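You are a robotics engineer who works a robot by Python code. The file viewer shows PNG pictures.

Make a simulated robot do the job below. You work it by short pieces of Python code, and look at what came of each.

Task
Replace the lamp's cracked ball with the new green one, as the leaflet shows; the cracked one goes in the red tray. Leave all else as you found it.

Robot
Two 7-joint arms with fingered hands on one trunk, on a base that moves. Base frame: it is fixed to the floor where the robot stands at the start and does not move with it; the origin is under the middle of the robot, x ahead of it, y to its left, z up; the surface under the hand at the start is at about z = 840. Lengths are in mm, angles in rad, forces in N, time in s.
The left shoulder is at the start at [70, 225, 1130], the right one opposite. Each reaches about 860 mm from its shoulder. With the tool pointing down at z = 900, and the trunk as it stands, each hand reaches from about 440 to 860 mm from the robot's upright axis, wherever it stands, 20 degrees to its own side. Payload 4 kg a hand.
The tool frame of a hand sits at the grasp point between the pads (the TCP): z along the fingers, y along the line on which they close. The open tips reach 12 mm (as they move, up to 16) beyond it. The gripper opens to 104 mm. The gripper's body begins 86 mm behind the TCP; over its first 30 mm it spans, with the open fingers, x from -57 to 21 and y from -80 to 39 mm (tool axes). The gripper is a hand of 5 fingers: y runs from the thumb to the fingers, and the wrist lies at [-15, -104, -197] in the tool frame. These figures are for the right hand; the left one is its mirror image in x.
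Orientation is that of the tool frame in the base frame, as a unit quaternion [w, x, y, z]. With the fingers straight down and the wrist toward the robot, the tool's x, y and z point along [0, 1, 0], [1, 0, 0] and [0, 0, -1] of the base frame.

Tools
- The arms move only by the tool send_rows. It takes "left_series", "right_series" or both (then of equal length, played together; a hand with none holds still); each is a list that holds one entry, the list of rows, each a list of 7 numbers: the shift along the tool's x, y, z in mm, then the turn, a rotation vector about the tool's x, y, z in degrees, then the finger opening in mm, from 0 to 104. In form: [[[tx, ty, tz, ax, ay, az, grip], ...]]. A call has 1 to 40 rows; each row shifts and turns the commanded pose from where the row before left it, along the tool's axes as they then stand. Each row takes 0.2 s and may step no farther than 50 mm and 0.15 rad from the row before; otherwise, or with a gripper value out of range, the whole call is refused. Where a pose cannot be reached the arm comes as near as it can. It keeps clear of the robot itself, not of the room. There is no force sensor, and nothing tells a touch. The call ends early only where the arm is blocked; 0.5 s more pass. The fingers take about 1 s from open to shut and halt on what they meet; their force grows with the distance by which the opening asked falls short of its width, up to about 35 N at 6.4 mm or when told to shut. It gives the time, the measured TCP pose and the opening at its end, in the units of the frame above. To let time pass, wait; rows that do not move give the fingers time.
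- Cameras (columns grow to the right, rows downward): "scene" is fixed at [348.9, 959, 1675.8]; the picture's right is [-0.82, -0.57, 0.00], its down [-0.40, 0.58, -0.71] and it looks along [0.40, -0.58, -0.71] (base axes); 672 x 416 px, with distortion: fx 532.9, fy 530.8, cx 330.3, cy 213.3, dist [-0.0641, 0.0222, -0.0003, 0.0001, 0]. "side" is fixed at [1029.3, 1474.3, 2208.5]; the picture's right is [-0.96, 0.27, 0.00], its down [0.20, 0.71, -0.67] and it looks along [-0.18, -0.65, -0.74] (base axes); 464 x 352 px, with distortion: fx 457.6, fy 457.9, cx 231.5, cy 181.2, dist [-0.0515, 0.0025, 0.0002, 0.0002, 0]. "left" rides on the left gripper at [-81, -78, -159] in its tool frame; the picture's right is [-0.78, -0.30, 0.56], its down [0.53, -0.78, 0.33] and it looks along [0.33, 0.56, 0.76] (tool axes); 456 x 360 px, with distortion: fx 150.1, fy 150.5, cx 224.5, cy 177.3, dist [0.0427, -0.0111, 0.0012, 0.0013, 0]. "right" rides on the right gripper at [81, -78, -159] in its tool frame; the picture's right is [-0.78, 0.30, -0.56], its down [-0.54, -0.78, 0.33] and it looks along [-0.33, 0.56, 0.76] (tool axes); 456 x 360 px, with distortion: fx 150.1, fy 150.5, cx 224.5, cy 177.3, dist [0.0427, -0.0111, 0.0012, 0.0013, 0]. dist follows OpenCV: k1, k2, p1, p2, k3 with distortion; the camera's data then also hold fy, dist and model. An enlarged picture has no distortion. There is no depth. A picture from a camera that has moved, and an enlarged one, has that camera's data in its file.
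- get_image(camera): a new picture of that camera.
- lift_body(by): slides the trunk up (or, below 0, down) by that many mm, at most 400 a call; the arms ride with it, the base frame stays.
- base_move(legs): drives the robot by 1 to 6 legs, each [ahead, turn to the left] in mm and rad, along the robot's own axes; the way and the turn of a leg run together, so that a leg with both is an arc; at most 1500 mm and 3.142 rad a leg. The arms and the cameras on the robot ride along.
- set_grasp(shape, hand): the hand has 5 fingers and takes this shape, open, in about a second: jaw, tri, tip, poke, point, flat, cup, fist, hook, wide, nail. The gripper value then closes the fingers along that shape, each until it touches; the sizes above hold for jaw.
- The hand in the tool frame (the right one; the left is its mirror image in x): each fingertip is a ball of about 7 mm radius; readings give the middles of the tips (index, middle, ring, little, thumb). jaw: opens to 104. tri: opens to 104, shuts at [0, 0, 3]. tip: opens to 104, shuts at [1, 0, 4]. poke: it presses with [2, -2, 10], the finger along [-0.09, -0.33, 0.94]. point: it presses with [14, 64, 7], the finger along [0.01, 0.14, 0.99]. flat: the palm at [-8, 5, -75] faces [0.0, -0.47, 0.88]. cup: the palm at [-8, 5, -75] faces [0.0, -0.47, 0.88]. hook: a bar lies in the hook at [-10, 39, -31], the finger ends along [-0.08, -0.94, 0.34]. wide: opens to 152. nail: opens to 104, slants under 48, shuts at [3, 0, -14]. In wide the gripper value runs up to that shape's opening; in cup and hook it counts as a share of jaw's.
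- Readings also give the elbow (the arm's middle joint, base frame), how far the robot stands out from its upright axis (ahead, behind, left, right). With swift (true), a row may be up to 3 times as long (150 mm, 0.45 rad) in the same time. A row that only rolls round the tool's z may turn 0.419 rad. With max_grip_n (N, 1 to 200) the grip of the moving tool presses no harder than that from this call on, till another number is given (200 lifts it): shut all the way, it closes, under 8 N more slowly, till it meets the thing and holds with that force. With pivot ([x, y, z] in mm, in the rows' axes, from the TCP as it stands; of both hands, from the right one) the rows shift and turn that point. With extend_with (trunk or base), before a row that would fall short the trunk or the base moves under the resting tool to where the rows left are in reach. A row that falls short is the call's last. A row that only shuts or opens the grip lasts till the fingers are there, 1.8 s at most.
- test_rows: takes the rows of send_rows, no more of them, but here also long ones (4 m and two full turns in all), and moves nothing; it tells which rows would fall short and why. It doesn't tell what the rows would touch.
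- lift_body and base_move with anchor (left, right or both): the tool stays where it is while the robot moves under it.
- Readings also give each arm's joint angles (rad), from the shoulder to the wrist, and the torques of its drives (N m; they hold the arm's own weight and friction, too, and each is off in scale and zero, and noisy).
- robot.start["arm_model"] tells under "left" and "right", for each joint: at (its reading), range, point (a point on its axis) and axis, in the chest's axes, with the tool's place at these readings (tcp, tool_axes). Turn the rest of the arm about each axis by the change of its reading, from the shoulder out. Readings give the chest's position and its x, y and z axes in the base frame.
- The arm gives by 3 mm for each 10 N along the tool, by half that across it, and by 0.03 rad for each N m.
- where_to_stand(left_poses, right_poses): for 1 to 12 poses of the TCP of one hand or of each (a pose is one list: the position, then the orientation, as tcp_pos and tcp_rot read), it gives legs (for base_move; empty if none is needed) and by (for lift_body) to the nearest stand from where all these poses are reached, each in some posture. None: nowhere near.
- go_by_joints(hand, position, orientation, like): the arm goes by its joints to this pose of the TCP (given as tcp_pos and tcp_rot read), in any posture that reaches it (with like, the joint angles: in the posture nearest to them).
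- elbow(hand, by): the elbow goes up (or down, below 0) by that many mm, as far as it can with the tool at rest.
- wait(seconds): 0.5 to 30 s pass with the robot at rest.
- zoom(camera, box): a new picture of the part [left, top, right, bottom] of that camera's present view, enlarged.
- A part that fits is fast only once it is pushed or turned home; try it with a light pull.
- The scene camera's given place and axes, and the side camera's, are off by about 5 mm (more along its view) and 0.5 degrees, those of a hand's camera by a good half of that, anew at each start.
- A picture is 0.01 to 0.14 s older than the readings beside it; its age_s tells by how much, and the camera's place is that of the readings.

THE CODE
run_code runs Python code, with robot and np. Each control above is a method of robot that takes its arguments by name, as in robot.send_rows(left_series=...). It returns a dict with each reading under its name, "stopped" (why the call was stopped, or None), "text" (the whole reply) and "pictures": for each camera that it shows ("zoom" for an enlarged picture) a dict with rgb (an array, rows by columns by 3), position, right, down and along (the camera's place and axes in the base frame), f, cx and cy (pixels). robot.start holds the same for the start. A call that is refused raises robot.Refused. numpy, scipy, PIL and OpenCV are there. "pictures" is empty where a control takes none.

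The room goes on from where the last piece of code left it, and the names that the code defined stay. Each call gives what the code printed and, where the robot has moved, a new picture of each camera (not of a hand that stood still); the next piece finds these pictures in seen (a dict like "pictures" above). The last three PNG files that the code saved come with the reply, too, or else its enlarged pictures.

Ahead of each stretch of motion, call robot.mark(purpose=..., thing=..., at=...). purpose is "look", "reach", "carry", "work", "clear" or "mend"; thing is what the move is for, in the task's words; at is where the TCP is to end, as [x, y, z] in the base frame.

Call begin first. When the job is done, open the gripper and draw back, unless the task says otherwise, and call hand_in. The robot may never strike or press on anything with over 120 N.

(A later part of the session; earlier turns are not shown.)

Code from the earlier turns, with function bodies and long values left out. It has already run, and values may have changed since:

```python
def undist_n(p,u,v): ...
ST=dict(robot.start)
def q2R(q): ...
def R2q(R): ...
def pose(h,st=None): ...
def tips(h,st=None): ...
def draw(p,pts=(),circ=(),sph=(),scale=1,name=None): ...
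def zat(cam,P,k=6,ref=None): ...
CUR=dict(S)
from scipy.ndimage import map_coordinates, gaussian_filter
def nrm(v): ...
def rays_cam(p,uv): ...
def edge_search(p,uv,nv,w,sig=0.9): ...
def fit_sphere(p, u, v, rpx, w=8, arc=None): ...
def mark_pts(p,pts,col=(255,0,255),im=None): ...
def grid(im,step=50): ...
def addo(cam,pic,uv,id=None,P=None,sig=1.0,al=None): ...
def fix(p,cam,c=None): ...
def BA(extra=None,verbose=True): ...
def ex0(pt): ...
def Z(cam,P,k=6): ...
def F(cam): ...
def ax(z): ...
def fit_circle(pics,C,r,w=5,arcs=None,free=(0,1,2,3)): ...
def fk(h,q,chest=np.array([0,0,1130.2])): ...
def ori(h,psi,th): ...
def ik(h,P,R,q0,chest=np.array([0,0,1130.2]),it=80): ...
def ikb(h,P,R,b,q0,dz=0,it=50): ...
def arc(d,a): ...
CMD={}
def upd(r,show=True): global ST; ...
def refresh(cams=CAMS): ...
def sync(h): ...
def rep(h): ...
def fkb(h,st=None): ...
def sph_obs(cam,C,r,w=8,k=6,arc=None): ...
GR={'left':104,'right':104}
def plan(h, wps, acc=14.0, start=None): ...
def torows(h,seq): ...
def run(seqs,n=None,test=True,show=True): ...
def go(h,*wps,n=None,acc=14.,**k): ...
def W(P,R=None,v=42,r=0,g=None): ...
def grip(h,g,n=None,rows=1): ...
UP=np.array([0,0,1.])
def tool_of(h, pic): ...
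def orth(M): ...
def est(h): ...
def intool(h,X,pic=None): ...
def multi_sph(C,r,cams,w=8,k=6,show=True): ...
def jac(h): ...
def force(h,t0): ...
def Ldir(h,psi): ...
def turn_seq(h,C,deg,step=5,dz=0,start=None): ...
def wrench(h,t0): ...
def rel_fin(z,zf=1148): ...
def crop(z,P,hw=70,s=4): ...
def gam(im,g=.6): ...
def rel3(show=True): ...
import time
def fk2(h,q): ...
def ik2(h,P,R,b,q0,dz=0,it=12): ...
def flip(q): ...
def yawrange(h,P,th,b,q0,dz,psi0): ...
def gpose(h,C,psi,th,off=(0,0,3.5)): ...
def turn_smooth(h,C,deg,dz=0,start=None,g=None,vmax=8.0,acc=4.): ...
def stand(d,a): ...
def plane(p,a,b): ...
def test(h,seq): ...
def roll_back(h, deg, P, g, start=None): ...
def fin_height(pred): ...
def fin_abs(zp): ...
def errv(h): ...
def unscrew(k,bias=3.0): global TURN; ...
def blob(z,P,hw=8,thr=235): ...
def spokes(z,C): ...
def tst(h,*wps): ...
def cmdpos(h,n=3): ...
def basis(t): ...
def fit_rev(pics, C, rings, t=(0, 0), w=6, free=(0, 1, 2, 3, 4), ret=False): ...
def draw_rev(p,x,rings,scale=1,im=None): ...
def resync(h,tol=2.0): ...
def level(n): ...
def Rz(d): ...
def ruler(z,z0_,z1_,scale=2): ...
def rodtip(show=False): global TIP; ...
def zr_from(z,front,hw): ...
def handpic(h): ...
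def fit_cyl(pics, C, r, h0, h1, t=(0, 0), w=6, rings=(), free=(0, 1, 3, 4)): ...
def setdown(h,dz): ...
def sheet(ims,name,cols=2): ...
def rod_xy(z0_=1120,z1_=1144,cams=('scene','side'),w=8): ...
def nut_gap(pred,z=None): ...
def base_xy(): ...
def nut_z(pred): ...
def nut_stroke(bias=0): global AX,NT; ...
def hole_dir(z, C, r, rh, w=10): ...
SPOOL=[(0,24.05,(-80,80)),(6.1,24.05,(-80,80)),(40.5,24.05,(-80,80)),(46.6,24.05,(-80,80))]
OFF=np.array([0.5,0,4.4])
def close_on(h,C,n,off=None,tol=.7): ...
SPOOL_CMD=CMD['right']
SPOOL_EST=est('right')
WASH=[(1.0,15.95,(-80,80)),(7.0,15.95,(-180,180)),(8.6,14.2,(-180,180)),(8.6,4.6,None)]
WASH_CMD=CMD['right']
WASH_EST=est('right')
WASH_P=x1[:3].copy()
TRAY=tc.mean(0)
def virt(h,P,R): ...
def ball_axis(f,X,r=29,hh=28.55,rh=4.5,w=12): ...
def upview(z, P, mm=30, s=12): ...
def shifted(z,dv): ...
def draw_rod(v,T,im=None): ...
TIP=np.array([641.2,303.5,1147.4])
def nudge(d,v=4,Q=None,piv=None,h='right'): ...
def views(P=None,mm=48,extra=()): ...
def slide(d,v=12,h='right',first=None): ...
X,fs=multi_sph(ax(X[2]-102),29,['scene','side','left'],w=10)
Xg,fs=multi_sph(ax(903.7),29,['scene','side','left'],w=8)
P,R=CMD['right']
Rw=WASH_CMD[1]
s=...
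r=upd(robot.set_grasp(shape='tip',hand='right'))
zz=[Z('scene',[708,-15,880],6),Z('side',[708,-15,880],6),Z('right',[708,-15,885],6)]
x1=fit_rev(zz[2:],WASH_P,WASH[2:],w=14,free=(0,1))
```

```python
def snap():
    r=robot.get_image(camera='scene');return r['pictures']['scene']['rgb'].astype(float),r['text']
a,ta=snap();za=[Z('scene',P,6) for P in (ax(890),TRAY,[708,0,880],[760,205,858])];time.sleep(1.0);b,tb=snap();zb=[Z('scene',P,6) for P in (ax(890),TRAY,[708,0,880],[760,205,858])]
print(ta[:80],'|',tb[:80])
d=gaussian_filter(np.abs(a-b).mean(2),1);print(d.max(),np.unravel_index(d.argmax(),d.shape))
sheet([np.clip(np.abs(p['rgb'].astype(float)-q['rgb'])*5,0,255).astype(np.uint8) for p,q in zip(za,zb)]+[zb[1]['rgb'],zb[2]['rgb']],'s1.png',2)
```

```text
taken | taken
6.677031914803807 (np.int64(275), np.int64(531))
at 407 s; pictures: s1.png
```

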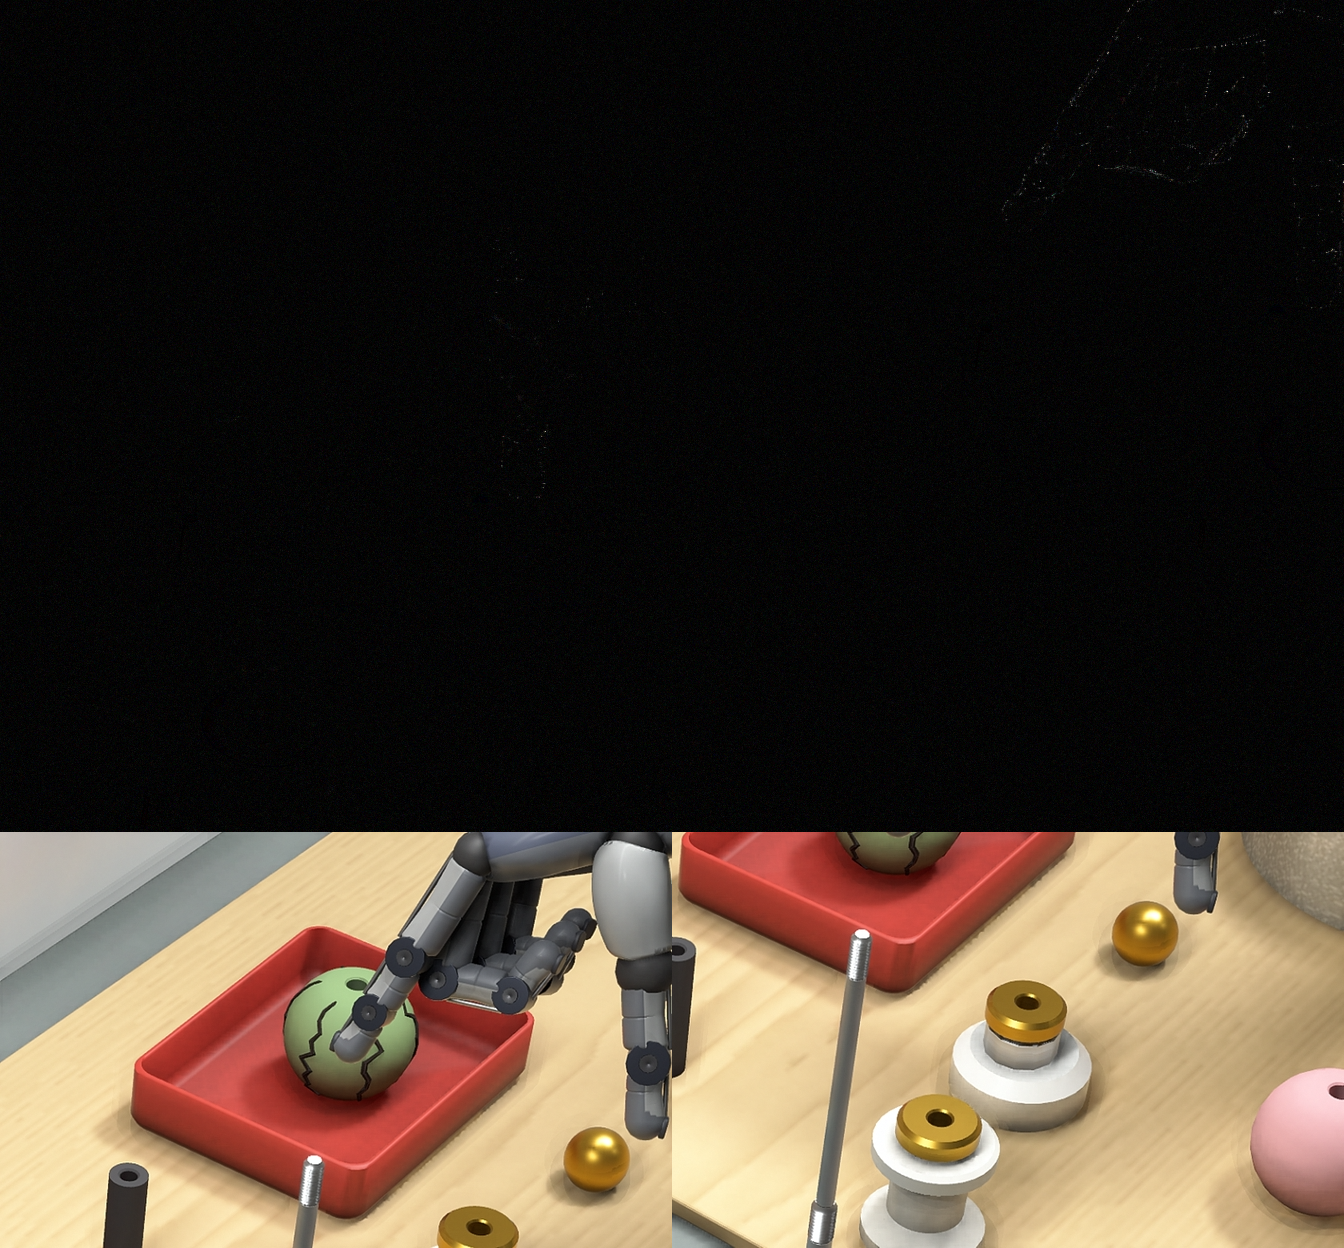

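```python
C=np.array([707.8,-14.2,885.2]);resync('right')
go('right',W(C-Rw@OFF-errv('right')*.5+[0,0,25],Rw,v=20,g=52,r=5),W(C-Rw@OFF-errv('right')*.5,Rw,v=12))
close_on('right',C,8,tol=.9)
robot.mark(purpose='carry',thing="lamp's lower brass washer",at=[641,304,941])
P,R=CMD['right']
go('right',W(P+[0,0,25],v=8),show=False)
c=est('right')+R@OFF
zz=[Z('scene',c-[0,0,5],6),Z('side',c-[0,0,5],6)]
x1=fit_rev(zz,c-[0,0,4.5],WASH,w=6);print('washer',x1[:3],x1[:3]-c,np.degrees(x1[3:]),fit_rev.q)
sheet([draw_rev(upview(p,c,70,8),x1,WASH) for p in zz],'s1.png',2)
```

```text
right t=411.8 P[708.3 -15.5 889.9] open 51.6 err [1.33 1.17 0.57] rot [-0.15  0.16 -0.29] q [ 0.72  1.41 -1.36  1.99  0.38 -0.42  1.8 ] chest z 1261.0
  centring [ 0.03 -0.48 -0.16]
right t=413.5 P[708.1 -15.4 890. ] open 26.7 err [1.13 1.27 0.67] rot [-0.15  0.16 -0.29] q [ 0.73  1.41 -1.36  1.99  0.38 -0.42  1.8 ] chest z 1260.9
   [0.0, 19.9, 4.4] [0.0, -22.3, 3.2]
washer [707.37 -13.69 906.27] [ 1.2  -0.65 -3.83] [0.48 0.86] 0.5828220858895705
at 415 s; pictures: scene, right, side, s1.png
```

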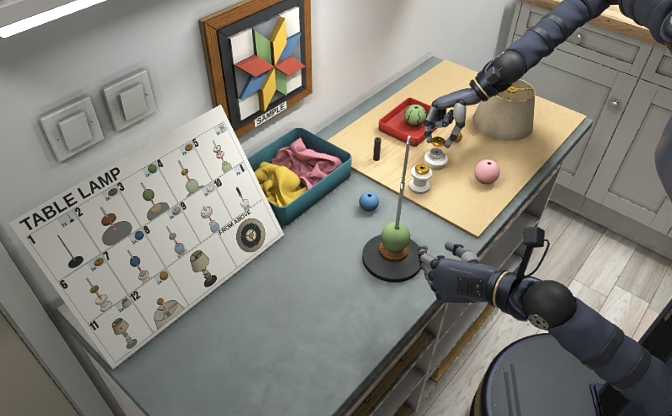

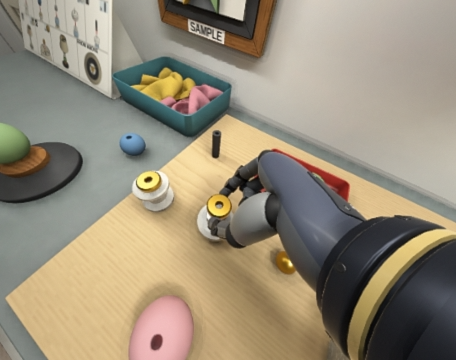

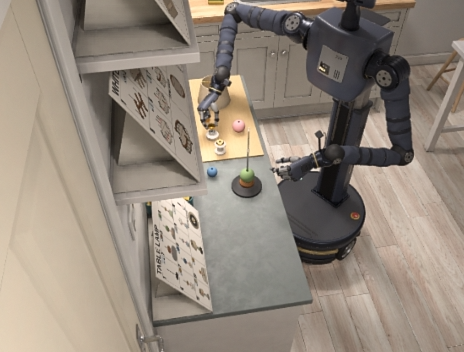

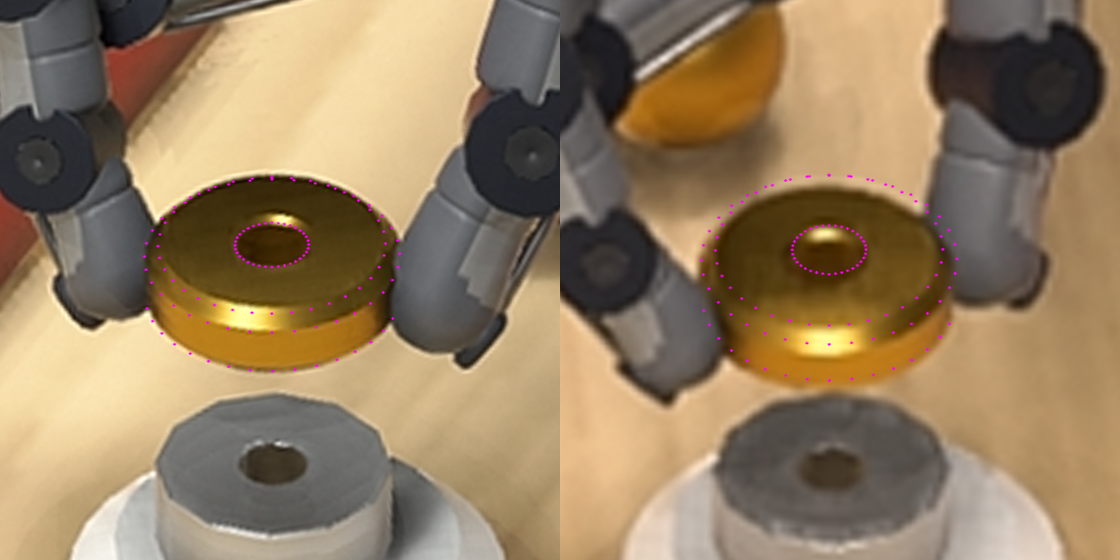

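```python
def carry_to_rod(bottom,R=None,gap=8,rise=90,v=42,acc=10):
    # bottom: present place of the part's lower hole
    P,R0_=CMD['right'];R=R0_ if R is None else R;handpic('right');o=R0_.T@(np.array(bottom)-est('right'))
    Ph=TIP+[-1.5,1,gap]-R@o;mid=np.r_[Ph[:2]+nrm(P[:2]-Ph[:2])*90,Ph[2]+25]
    wp=[W(P+[0,0,rise],v=min(v,28),r=45),W(mid,R,r=60,v=v),W(Ph+[0,0,10],R,r=8,v=22),W(Ph,R,v=8)]
    s=plan('right',wp,acc=acc);run({'right':s});refresh();return est('right')+R@o
b=carry_to_rod(x1[:3])
def meas(model,b,w=8,cams=('scene','side'),hz=5,free=(0,1,2,3,4),t=(0,0)):
    zz=[Z(c,b+[0,0,hz],6) for c in cams];x=fit_rev(zz,b,model,w=w,free=free,t=t);print('part',x[:3]-TIP,'tilt',np.degrees(x[3:]),'q %.2f'%fit_rev.q);return x
def views2(x,model,P=None,mm=56):
    P=TIP+[0,0,8] if P is None else P
    vs=[upview(Z(c,P,6),P,mm,560/mm) for c in('scene','side','left')]
    sheet([draw_rod(v,TIP,draw_rev(v,x,model+([(0,5,None)] if v['cam']=='left' else []))) for v in vs],'s1.png',3);return vs
x1=meas(WASH,b);vs=views2(x1,WASH)
```

```text
right t=418.6 P[ 640.8  303.5 1162.3] open 25.2 err [ 1.51  0.77 -0.33] rot [ 0.21 -0.32 -0.27] q [ 1.49  0.53 -1.26  1.93  0.88 -1.47  1.84] chest z 1258.1
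part [0.41 3.12 8.72] tilt [-0.47  0.41] q 0.65
at 419 s; pictures: scene, right, side, s1.png
```

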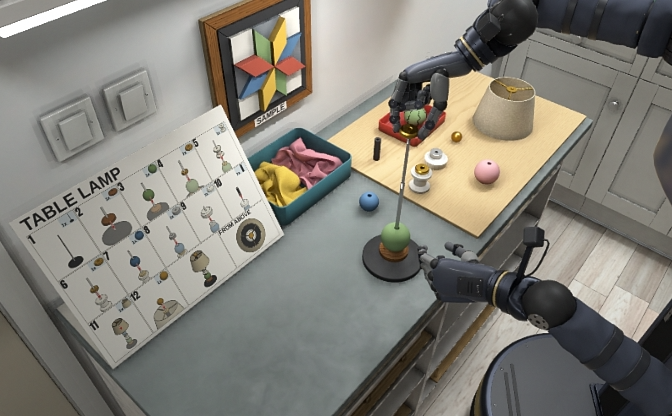

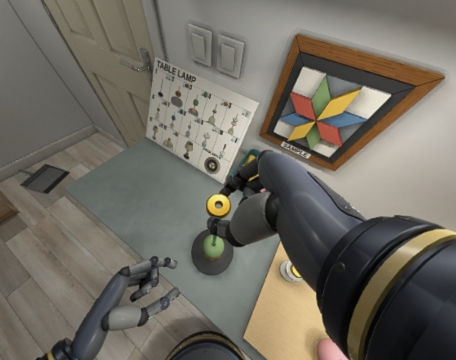

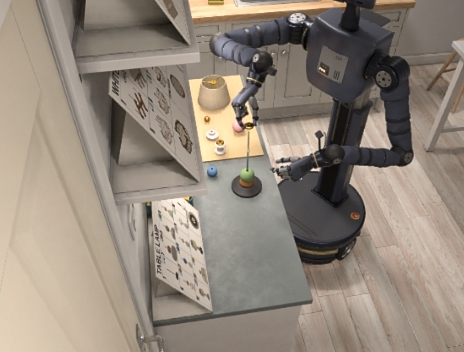

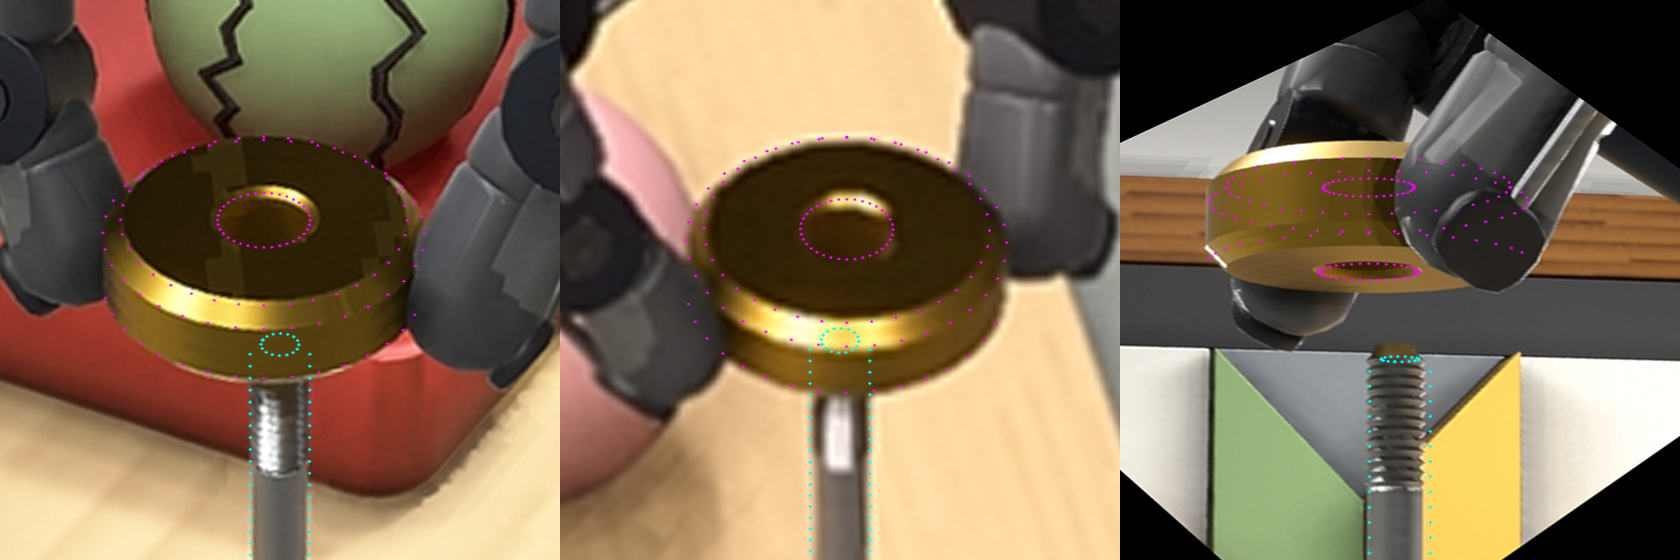

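```python
refresh()
x=meas(WASH,TIP+[.4,3.1,8.7]);vs=views2(x,WASH)
sheet([draw_rod(v,TIP,draw_rev(v,x,WASH+([(0,5,None)] if v['cam']=='left' else []))) for v in vs],'s1.png',3)
sheet([CUR['scene']['rgb'],CUR['side']['rgb'],CUR['left']['rgb'],CUR['right']['rgb']],'s2.png',2)
print(errv('right'))
```

```text
part [0.4  3.09 8.56] tilt [-0.46  0.3 ] q 0.61
[1.7  0.86 0.39]
at 419 s; pictures: s1.png, s2.png
```

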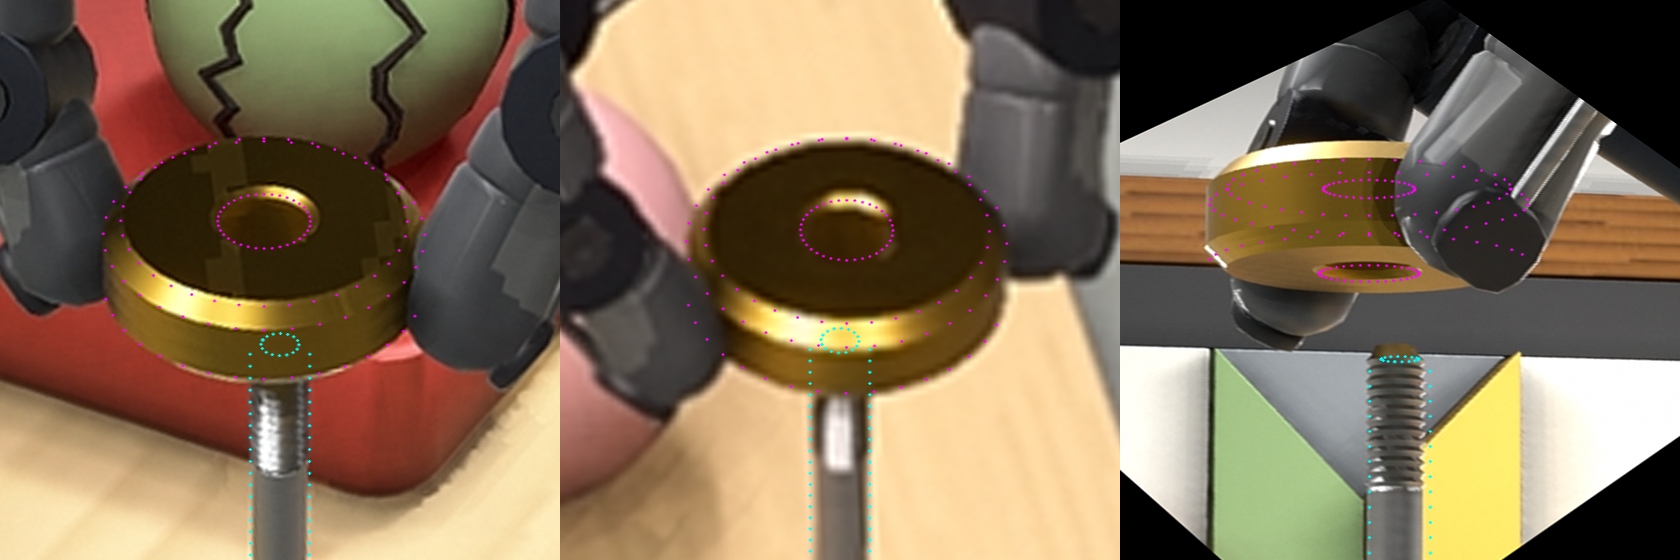

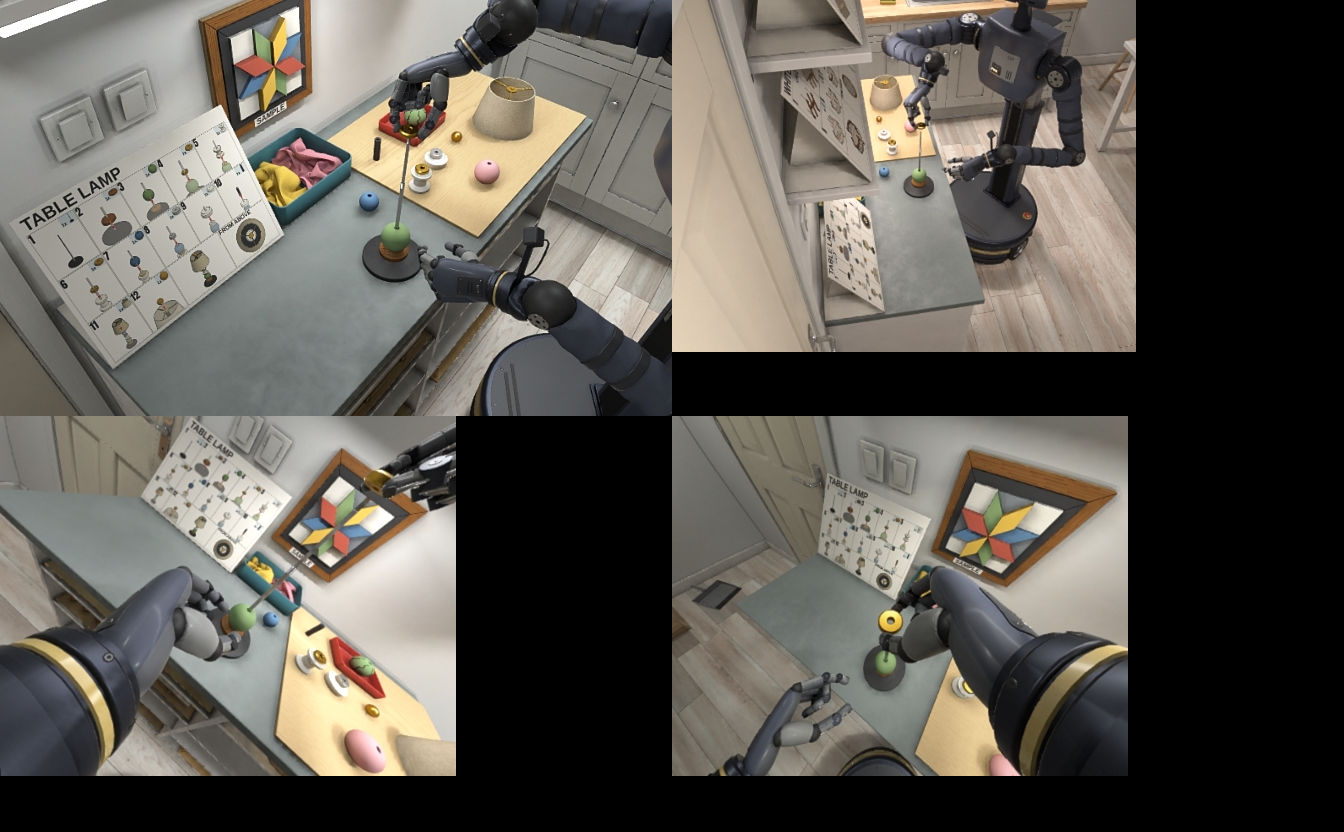

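```python
robot.mark(purpose='carry',thing='lower brass washer',at=[639,300,939])
nudge([-.3,-2.9,-5.5])
refresh();x=meas(WASH,TIP+[.1,.2,3]);vs=views2(x,WASH)
```

```text
err [1.96 1.29 0.46]
part [0.29 1.02 2.94] tilt [-0.71 -0.07] q 0.63
at 419 s; pictures: scene, right, side, s1.png
```

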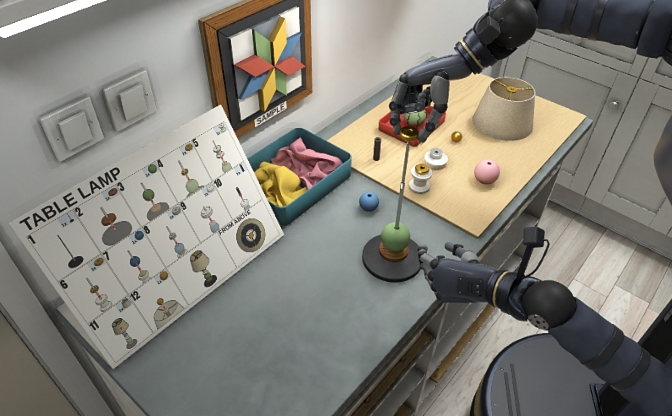

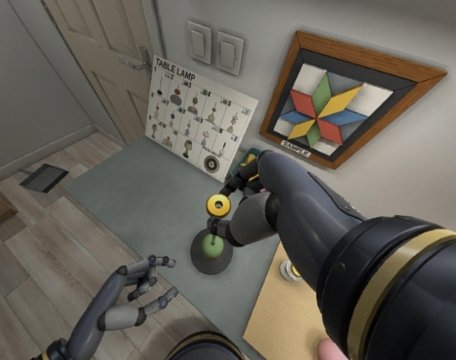

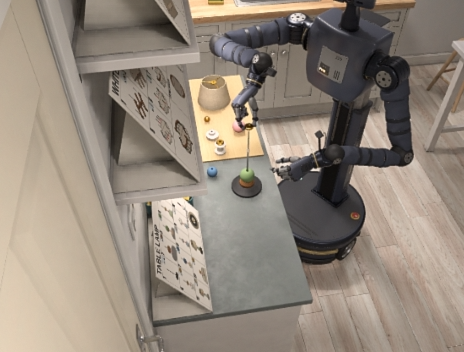

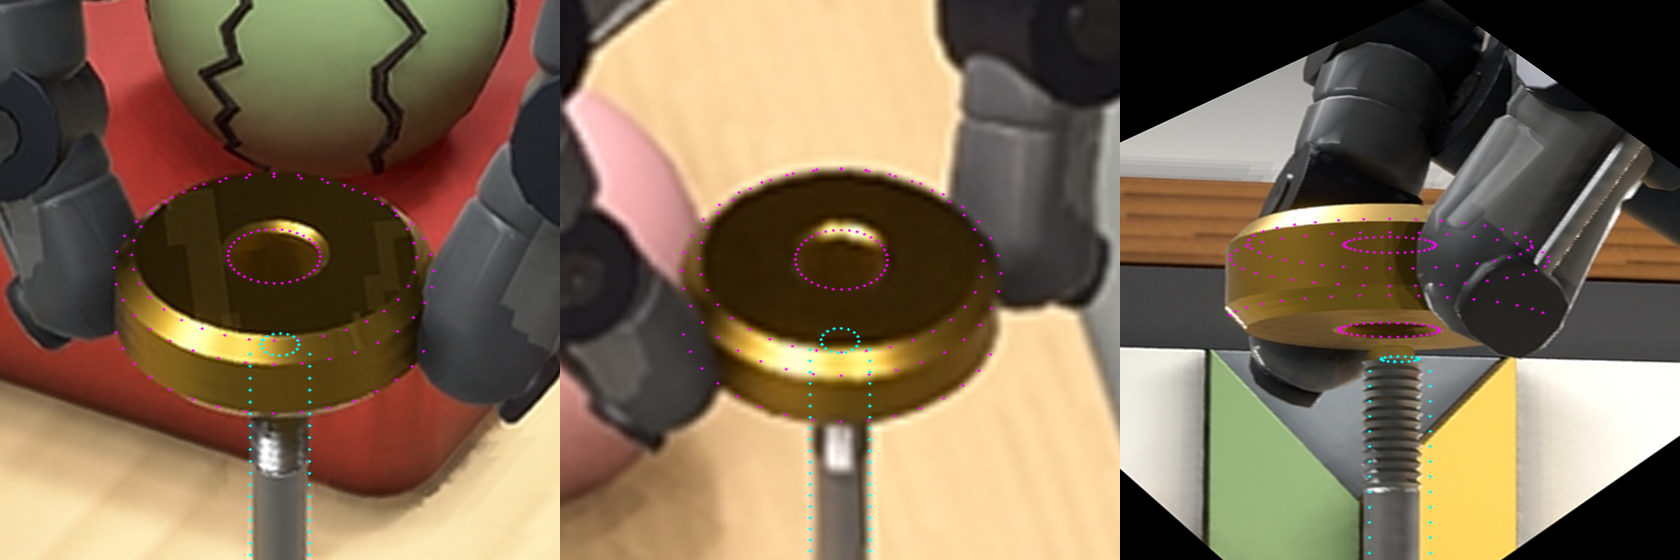

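```python
slide([-.2,-.7,-94],v=16,first=8)
refresh();x=meas(WASH,ax(1056.3));print(rod_xy(1100,1144)[:2],base_xy())
vs=[upview(Z(c,ax(1056),6),ax(1056),56,10) for c in('scene','side','left')]
sheet([draw_rev(v,x,WASH) for v in vs],'s1.png',3)
```

```text
err [2.28 0.24 0.66] dF [-3.67 -2.9   2.39] z 1063.8
part [  0.57  -0.47 -91.37] tilt [-0.44  0.2 ] q 0.64
(array([641.21, 303.45]), np.float64(0.79)) [641.11 303.94]
at 422 s; pictures: scene, right, side, s1.png
```

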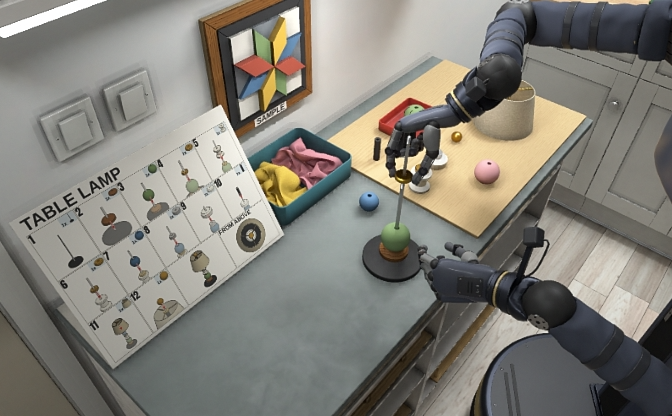

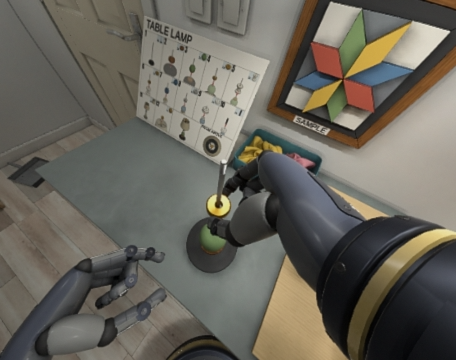

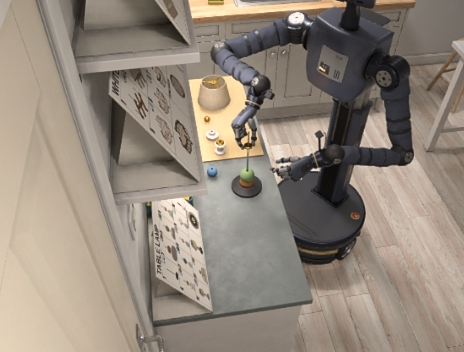

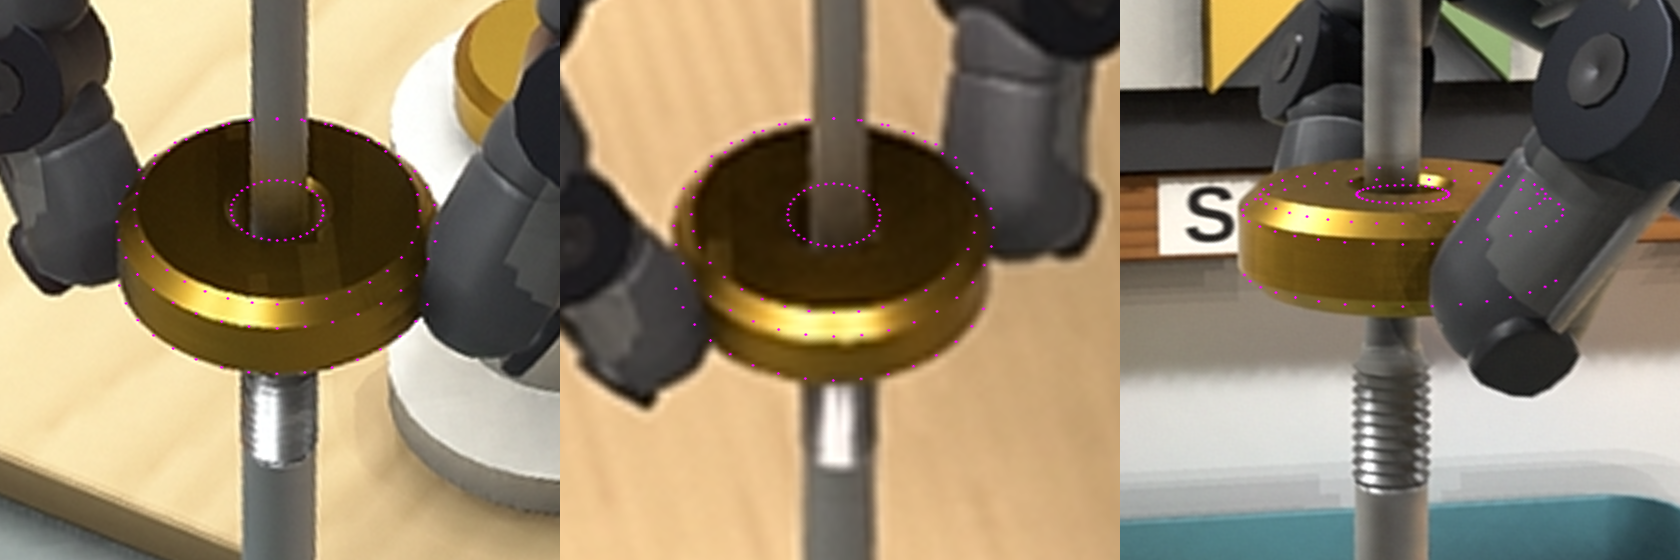

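```python
P,R=CMD['right'];t0=np.array(ST['right_joint torques'])
go('right',W(P+[-.4,.5,-18],R,v=5,r=4),W(P+[-.8,.8,-116],R,v=16,r=3),W(P+[-.8,.8,-123.4],R,v=3),acc=6,show=False)
print(errv('right'),force('right',t0)[0])
refresh();x=meas(WASH,ax(932.8));print(rod_xy(1100,1144)[:2],base_xy())
vs=[upview(Z(c,ax(936),6),ax(936),70,8) for c in('scene','side','left')]
sheet([draw_rev(v,x,WASH) for v in vs],'s1.png',3)
```

```text
[ 2.83  1.99 -1.26] [-3.15 -3.5   1.02]
part [  -0.58    2.11 -214.38] tilt [ 0.01 -8.96] q 0.53
(array([641.18, 303.27]), np.float64(0.62)) [641.1  303.94]
at 425 s; pictures: scene, right, side, s1.png
```

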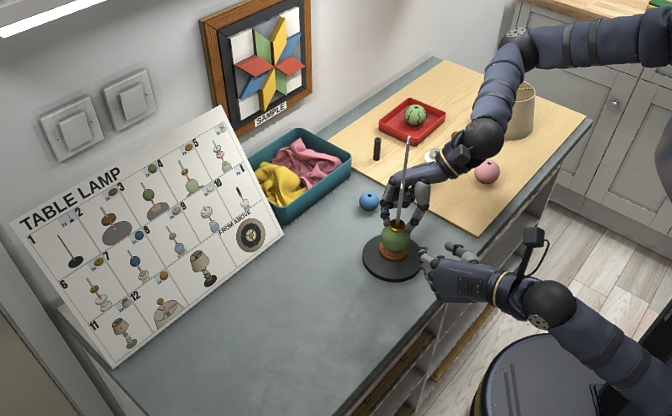

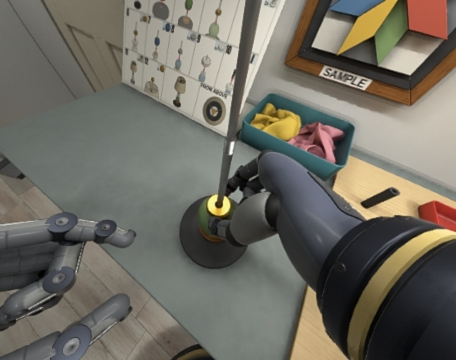

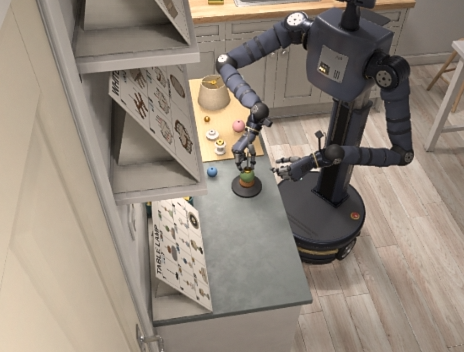

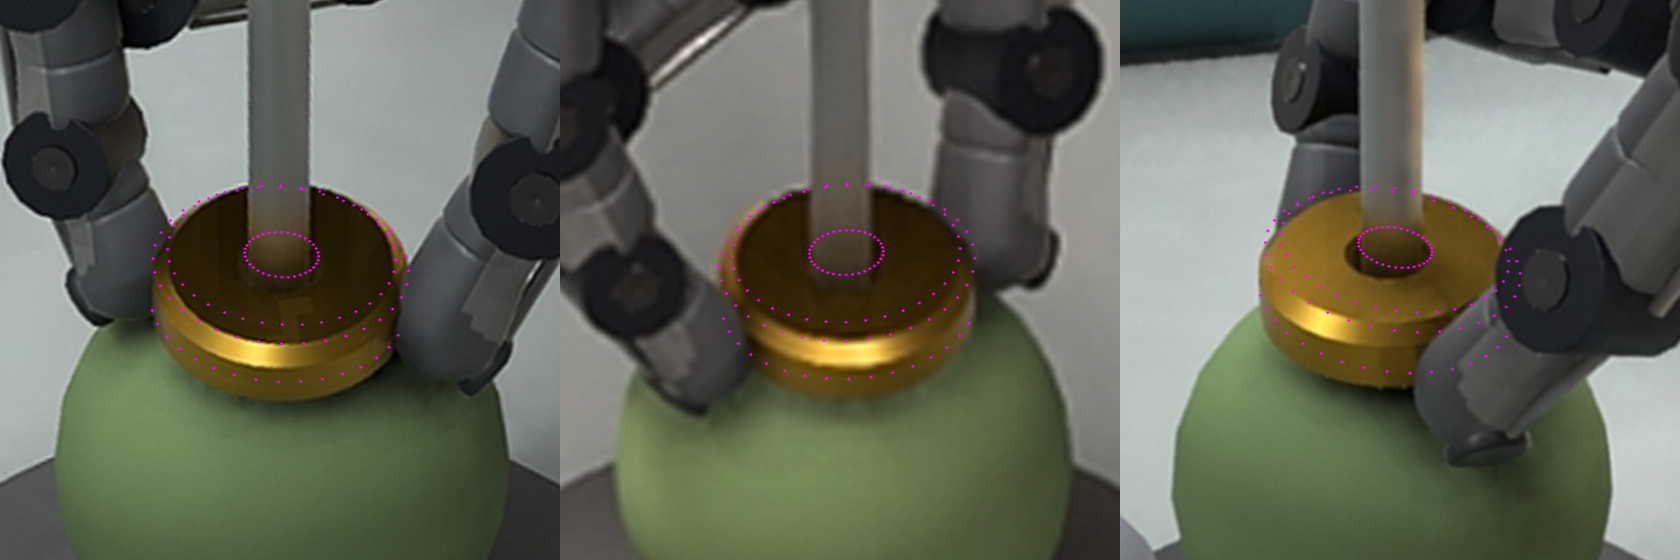

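```python
x=meas(WASH,ax(931.5)+[0,1,0],w=5,free=(0,1,2))
x=meas(WASH,x[:3],w=4)
b=np.array([696,88,847.])
for cams in (('scene',),('scene','side'),('scene','left')):
    zz=[Z(c,b+[0,0,25],6) for c in cams];xs=fit_rev(zz,b,SPOOL,w=10,free=(0,1) if len(cams)==1 else (0,1,2));print(cams,xs,fit_rev.q)
vs=[upview(Z(c,b+[0,0,25],6),b+[0,0,25],90,6) for c in('scene','side','left')]
sheet([draw_rev(v,xs,SPOOL) for v in vs],'s1.png',3)
print(SPOOL_EST+SPOOL_CMD[1]@OFF)
```

```text
part [  -0.43    0.76 -216.46] tilt [0. 0.] q 0.65
part [  -0.46    1.11 -216.12] tilt [-0.51 -0.44] q 0.64
('scene',) [696.61  87.61 847.     0.     0.  ] 0.5689655172413793
('scene', 'side') [695.78  89.73 848.04   0.     0.  ] 0.8458646616541353
('scene', 'left') [697.48  88.04 847.23   0.     0.  ] 0.7054545454545454
[694.27  90.29 890.09]
at 425 s; pictures: s1.png
```

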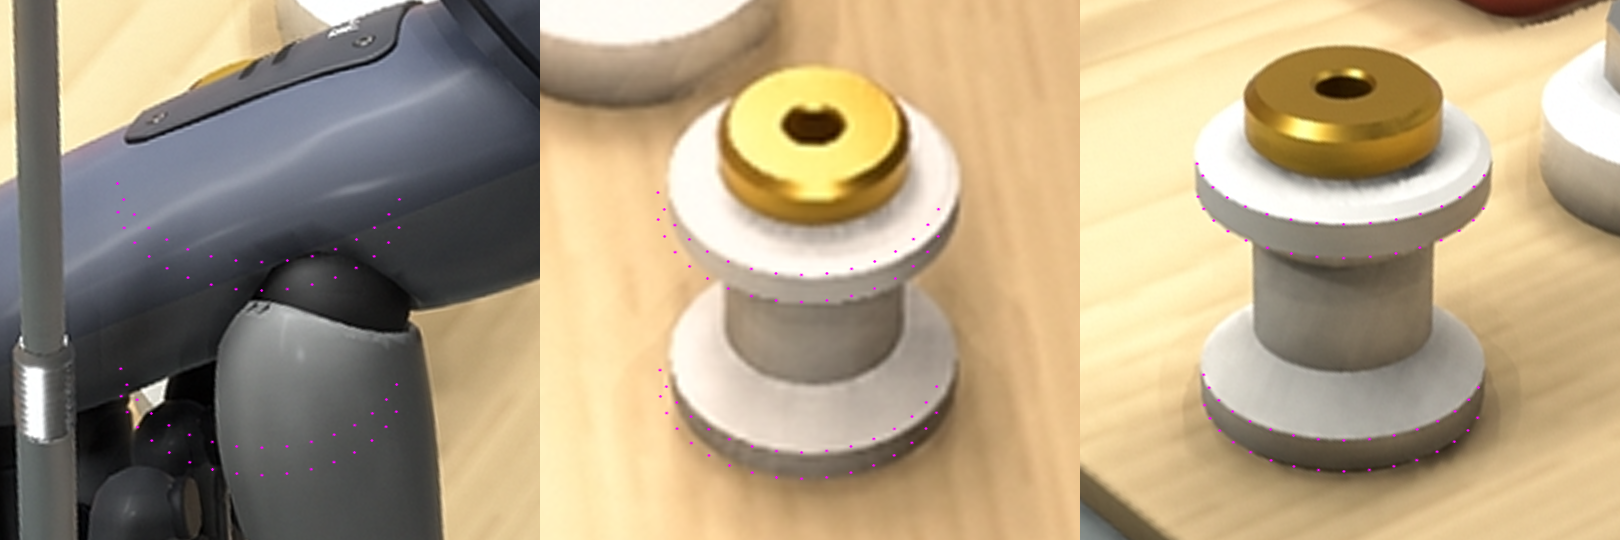

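```python
resync('right')
P,R=CMD['right']
robot.mark(purpose='clear',thing='lower brass washer',at=list(P-R[:,2]*40+Ldir('right',10)*25))
run({'right':[(P,R,52)]},test=False,show=False)
CS=np.array([695.8,88.6,891.])
Pg,Rg=gpose('right',CS,10,29,OFF)
robot.mark(purpose='reach',thing='white spool with upper washer',at=list(Pg))
go('right',W(P-R[:,2]*36+Ldir('right',10)*22,R,v=18,r=20,g=52),W(Pg-Rg[:,2]*62,Rg,v=42,r=35,g=70),W(Pg-Rg[:,2]*8,Rg,v=14,r=4),W(Pg,Rg,v=6),acc=12)
refresh()
b=np.array([695.8,88.6,847.])
zz=[Z(c,b+[0,0,25],6) for c in ('scene','side')];xs=fit_rev(zz,b,SPOOL,w=10,free=(0,1,2));print(xs,fit_rev.q)
print('pinch at',est('right')+Rg@OFF)
vs=[upview(Z(c,b+[0,0,35],6),b+[0,0,35],100,5.6) for c in('scene','side','left')]
sheet([draw_rev(v,xs,SPOOL) for v in vs],'s1.png',3)
xw=meas(WASH,ax(931.5),w=5,free=(0,1,2))
```

```text
resync right [ 1.96  0.93 -0.17]
right t=429.2 P[693.9  84.6 893.9] open 72.1 err [-2.35 -1.47 -0.71] rot [ 0.1   0.01 -0.28] q [ 0.94  1.16 -1.5   2.02  0.34 -0.71  1.9 ] chest z 1260.5
[696.01  87.01 846.59   0.     0.  ] 0.5972222222222222
pinch at [693.42  87.26 890.26]
part [  -0.38    0.92 -217.11] tilt [0. 0.] q 0.70
at 429 s; pictures: scene, right, side, s1.png
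```

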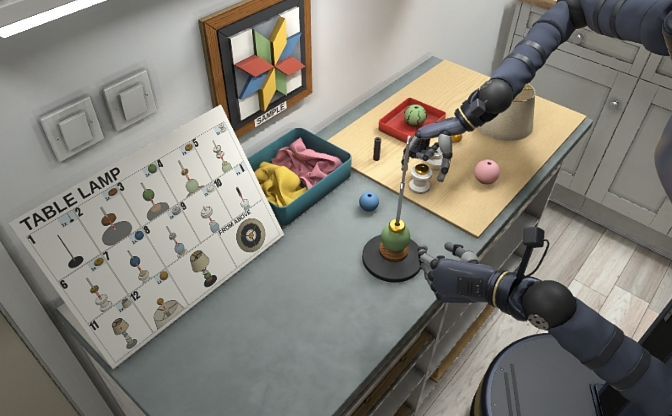

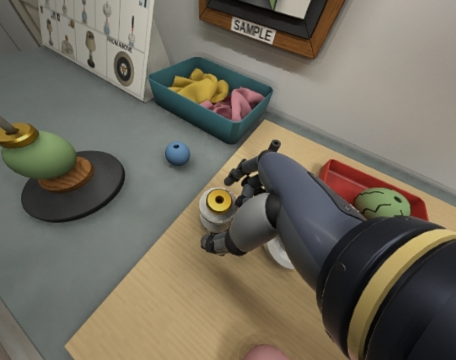

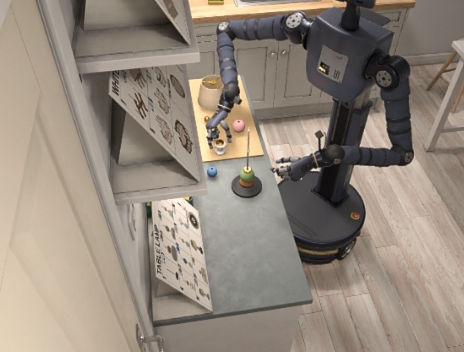

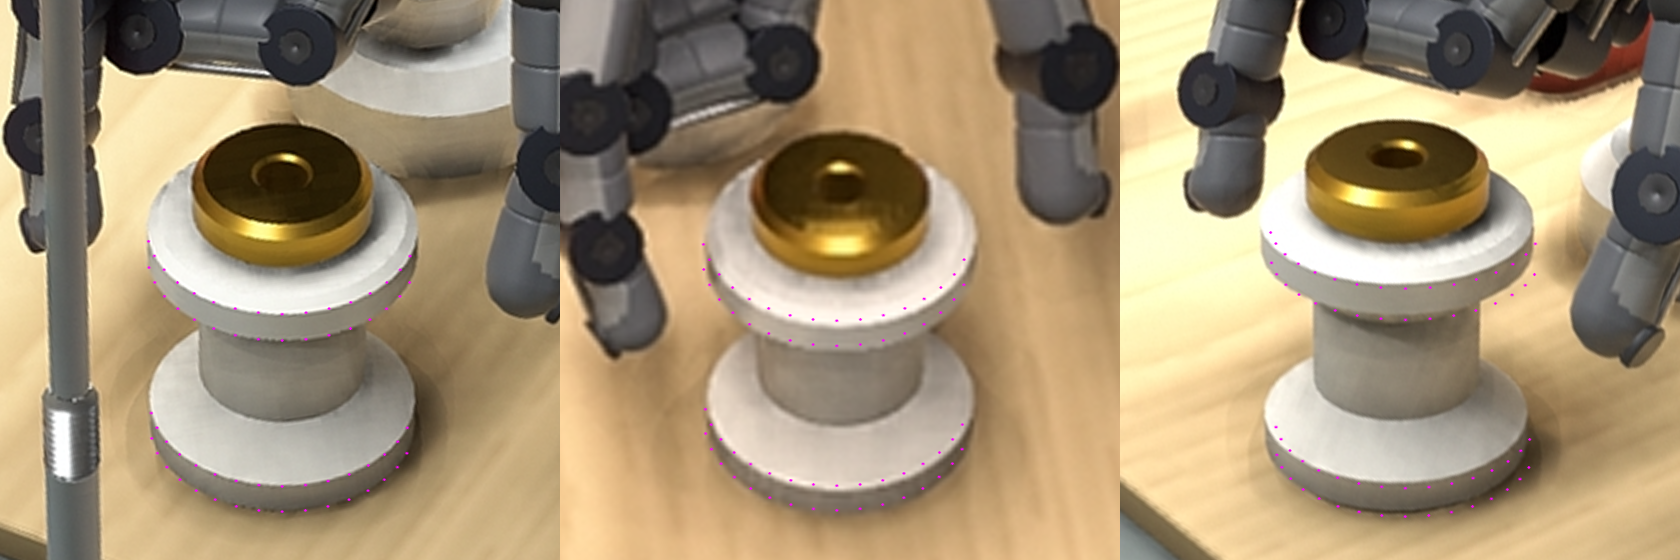

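```python
close_on('right',[695.9,87.4,890.6],8)
refresh()
b=np.array([696,87.2,847.])
zz=[Z(c,b+[0,0,25],6) for c in ('scene','side')];xs=fit_rev(zz,b,SPOOL,w=6);print(xs[:3],np.degrees(xs[3:]),fit_rev.q)
xw2=fit_rev([Z(c,b+[0,0,52],6) for c in ('scene','side')],xs[:3]+[0,0,49],WASH,w=6,free=(0,1,2));print('washer rel',xw2[:3]-xs[:3],fit_rev.q)
print('pinch at',est('right')+Rg@OFF)
vs=[upview(Z(c,b+[0,0,35],6),b+[0,0,35],100,5.6) for c in('scene','side','left')]
X,fs=multi_sph(ax(903.7),29,('scene','side'));print(X)
v2=[upview(Z(c,ax(915),6),ax(915),100,5.6) for c in('scene','side','right')]
sheet([draw_rev(v,xw2,WASH,im=draw_rev(v,xs,SPOOL)) for v in vs]+[draw_rev(v,xw,WASH) for v in v2],'s1.png',3)
```

```text
centring [2.48 0.14 0.34]
right t=431.7 P[696.4  85.5 894.2] open 40.5 err [-2.33 -0.71 -0.74] rot [ 0.1   0.01 -0.28] q [ 0.94  1.15 -1.5   2.    0.35 -0.71  1.89] chest z 1260.5
   [-0.6, 24.7, 3.7] [0.2, -31.5, 2.3]
[695.41  86.67 846.52] [-0.56 -0.07] 0.6574074074074074
washer rel [-1.23  1.69 51.03] 0.4849624060150376
pinch at [696.44  88.17 890.62]
  scene 99 [641.35 302.78 902.12] res [ 0.01 -0.02  0.02]
  side 97 [638.12 296.21 894.67] res [-0.03  0.07 -0.06]
[640.77 304.08 903.59]
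at 432 s; pictures: scene, right, side, s1.png
```

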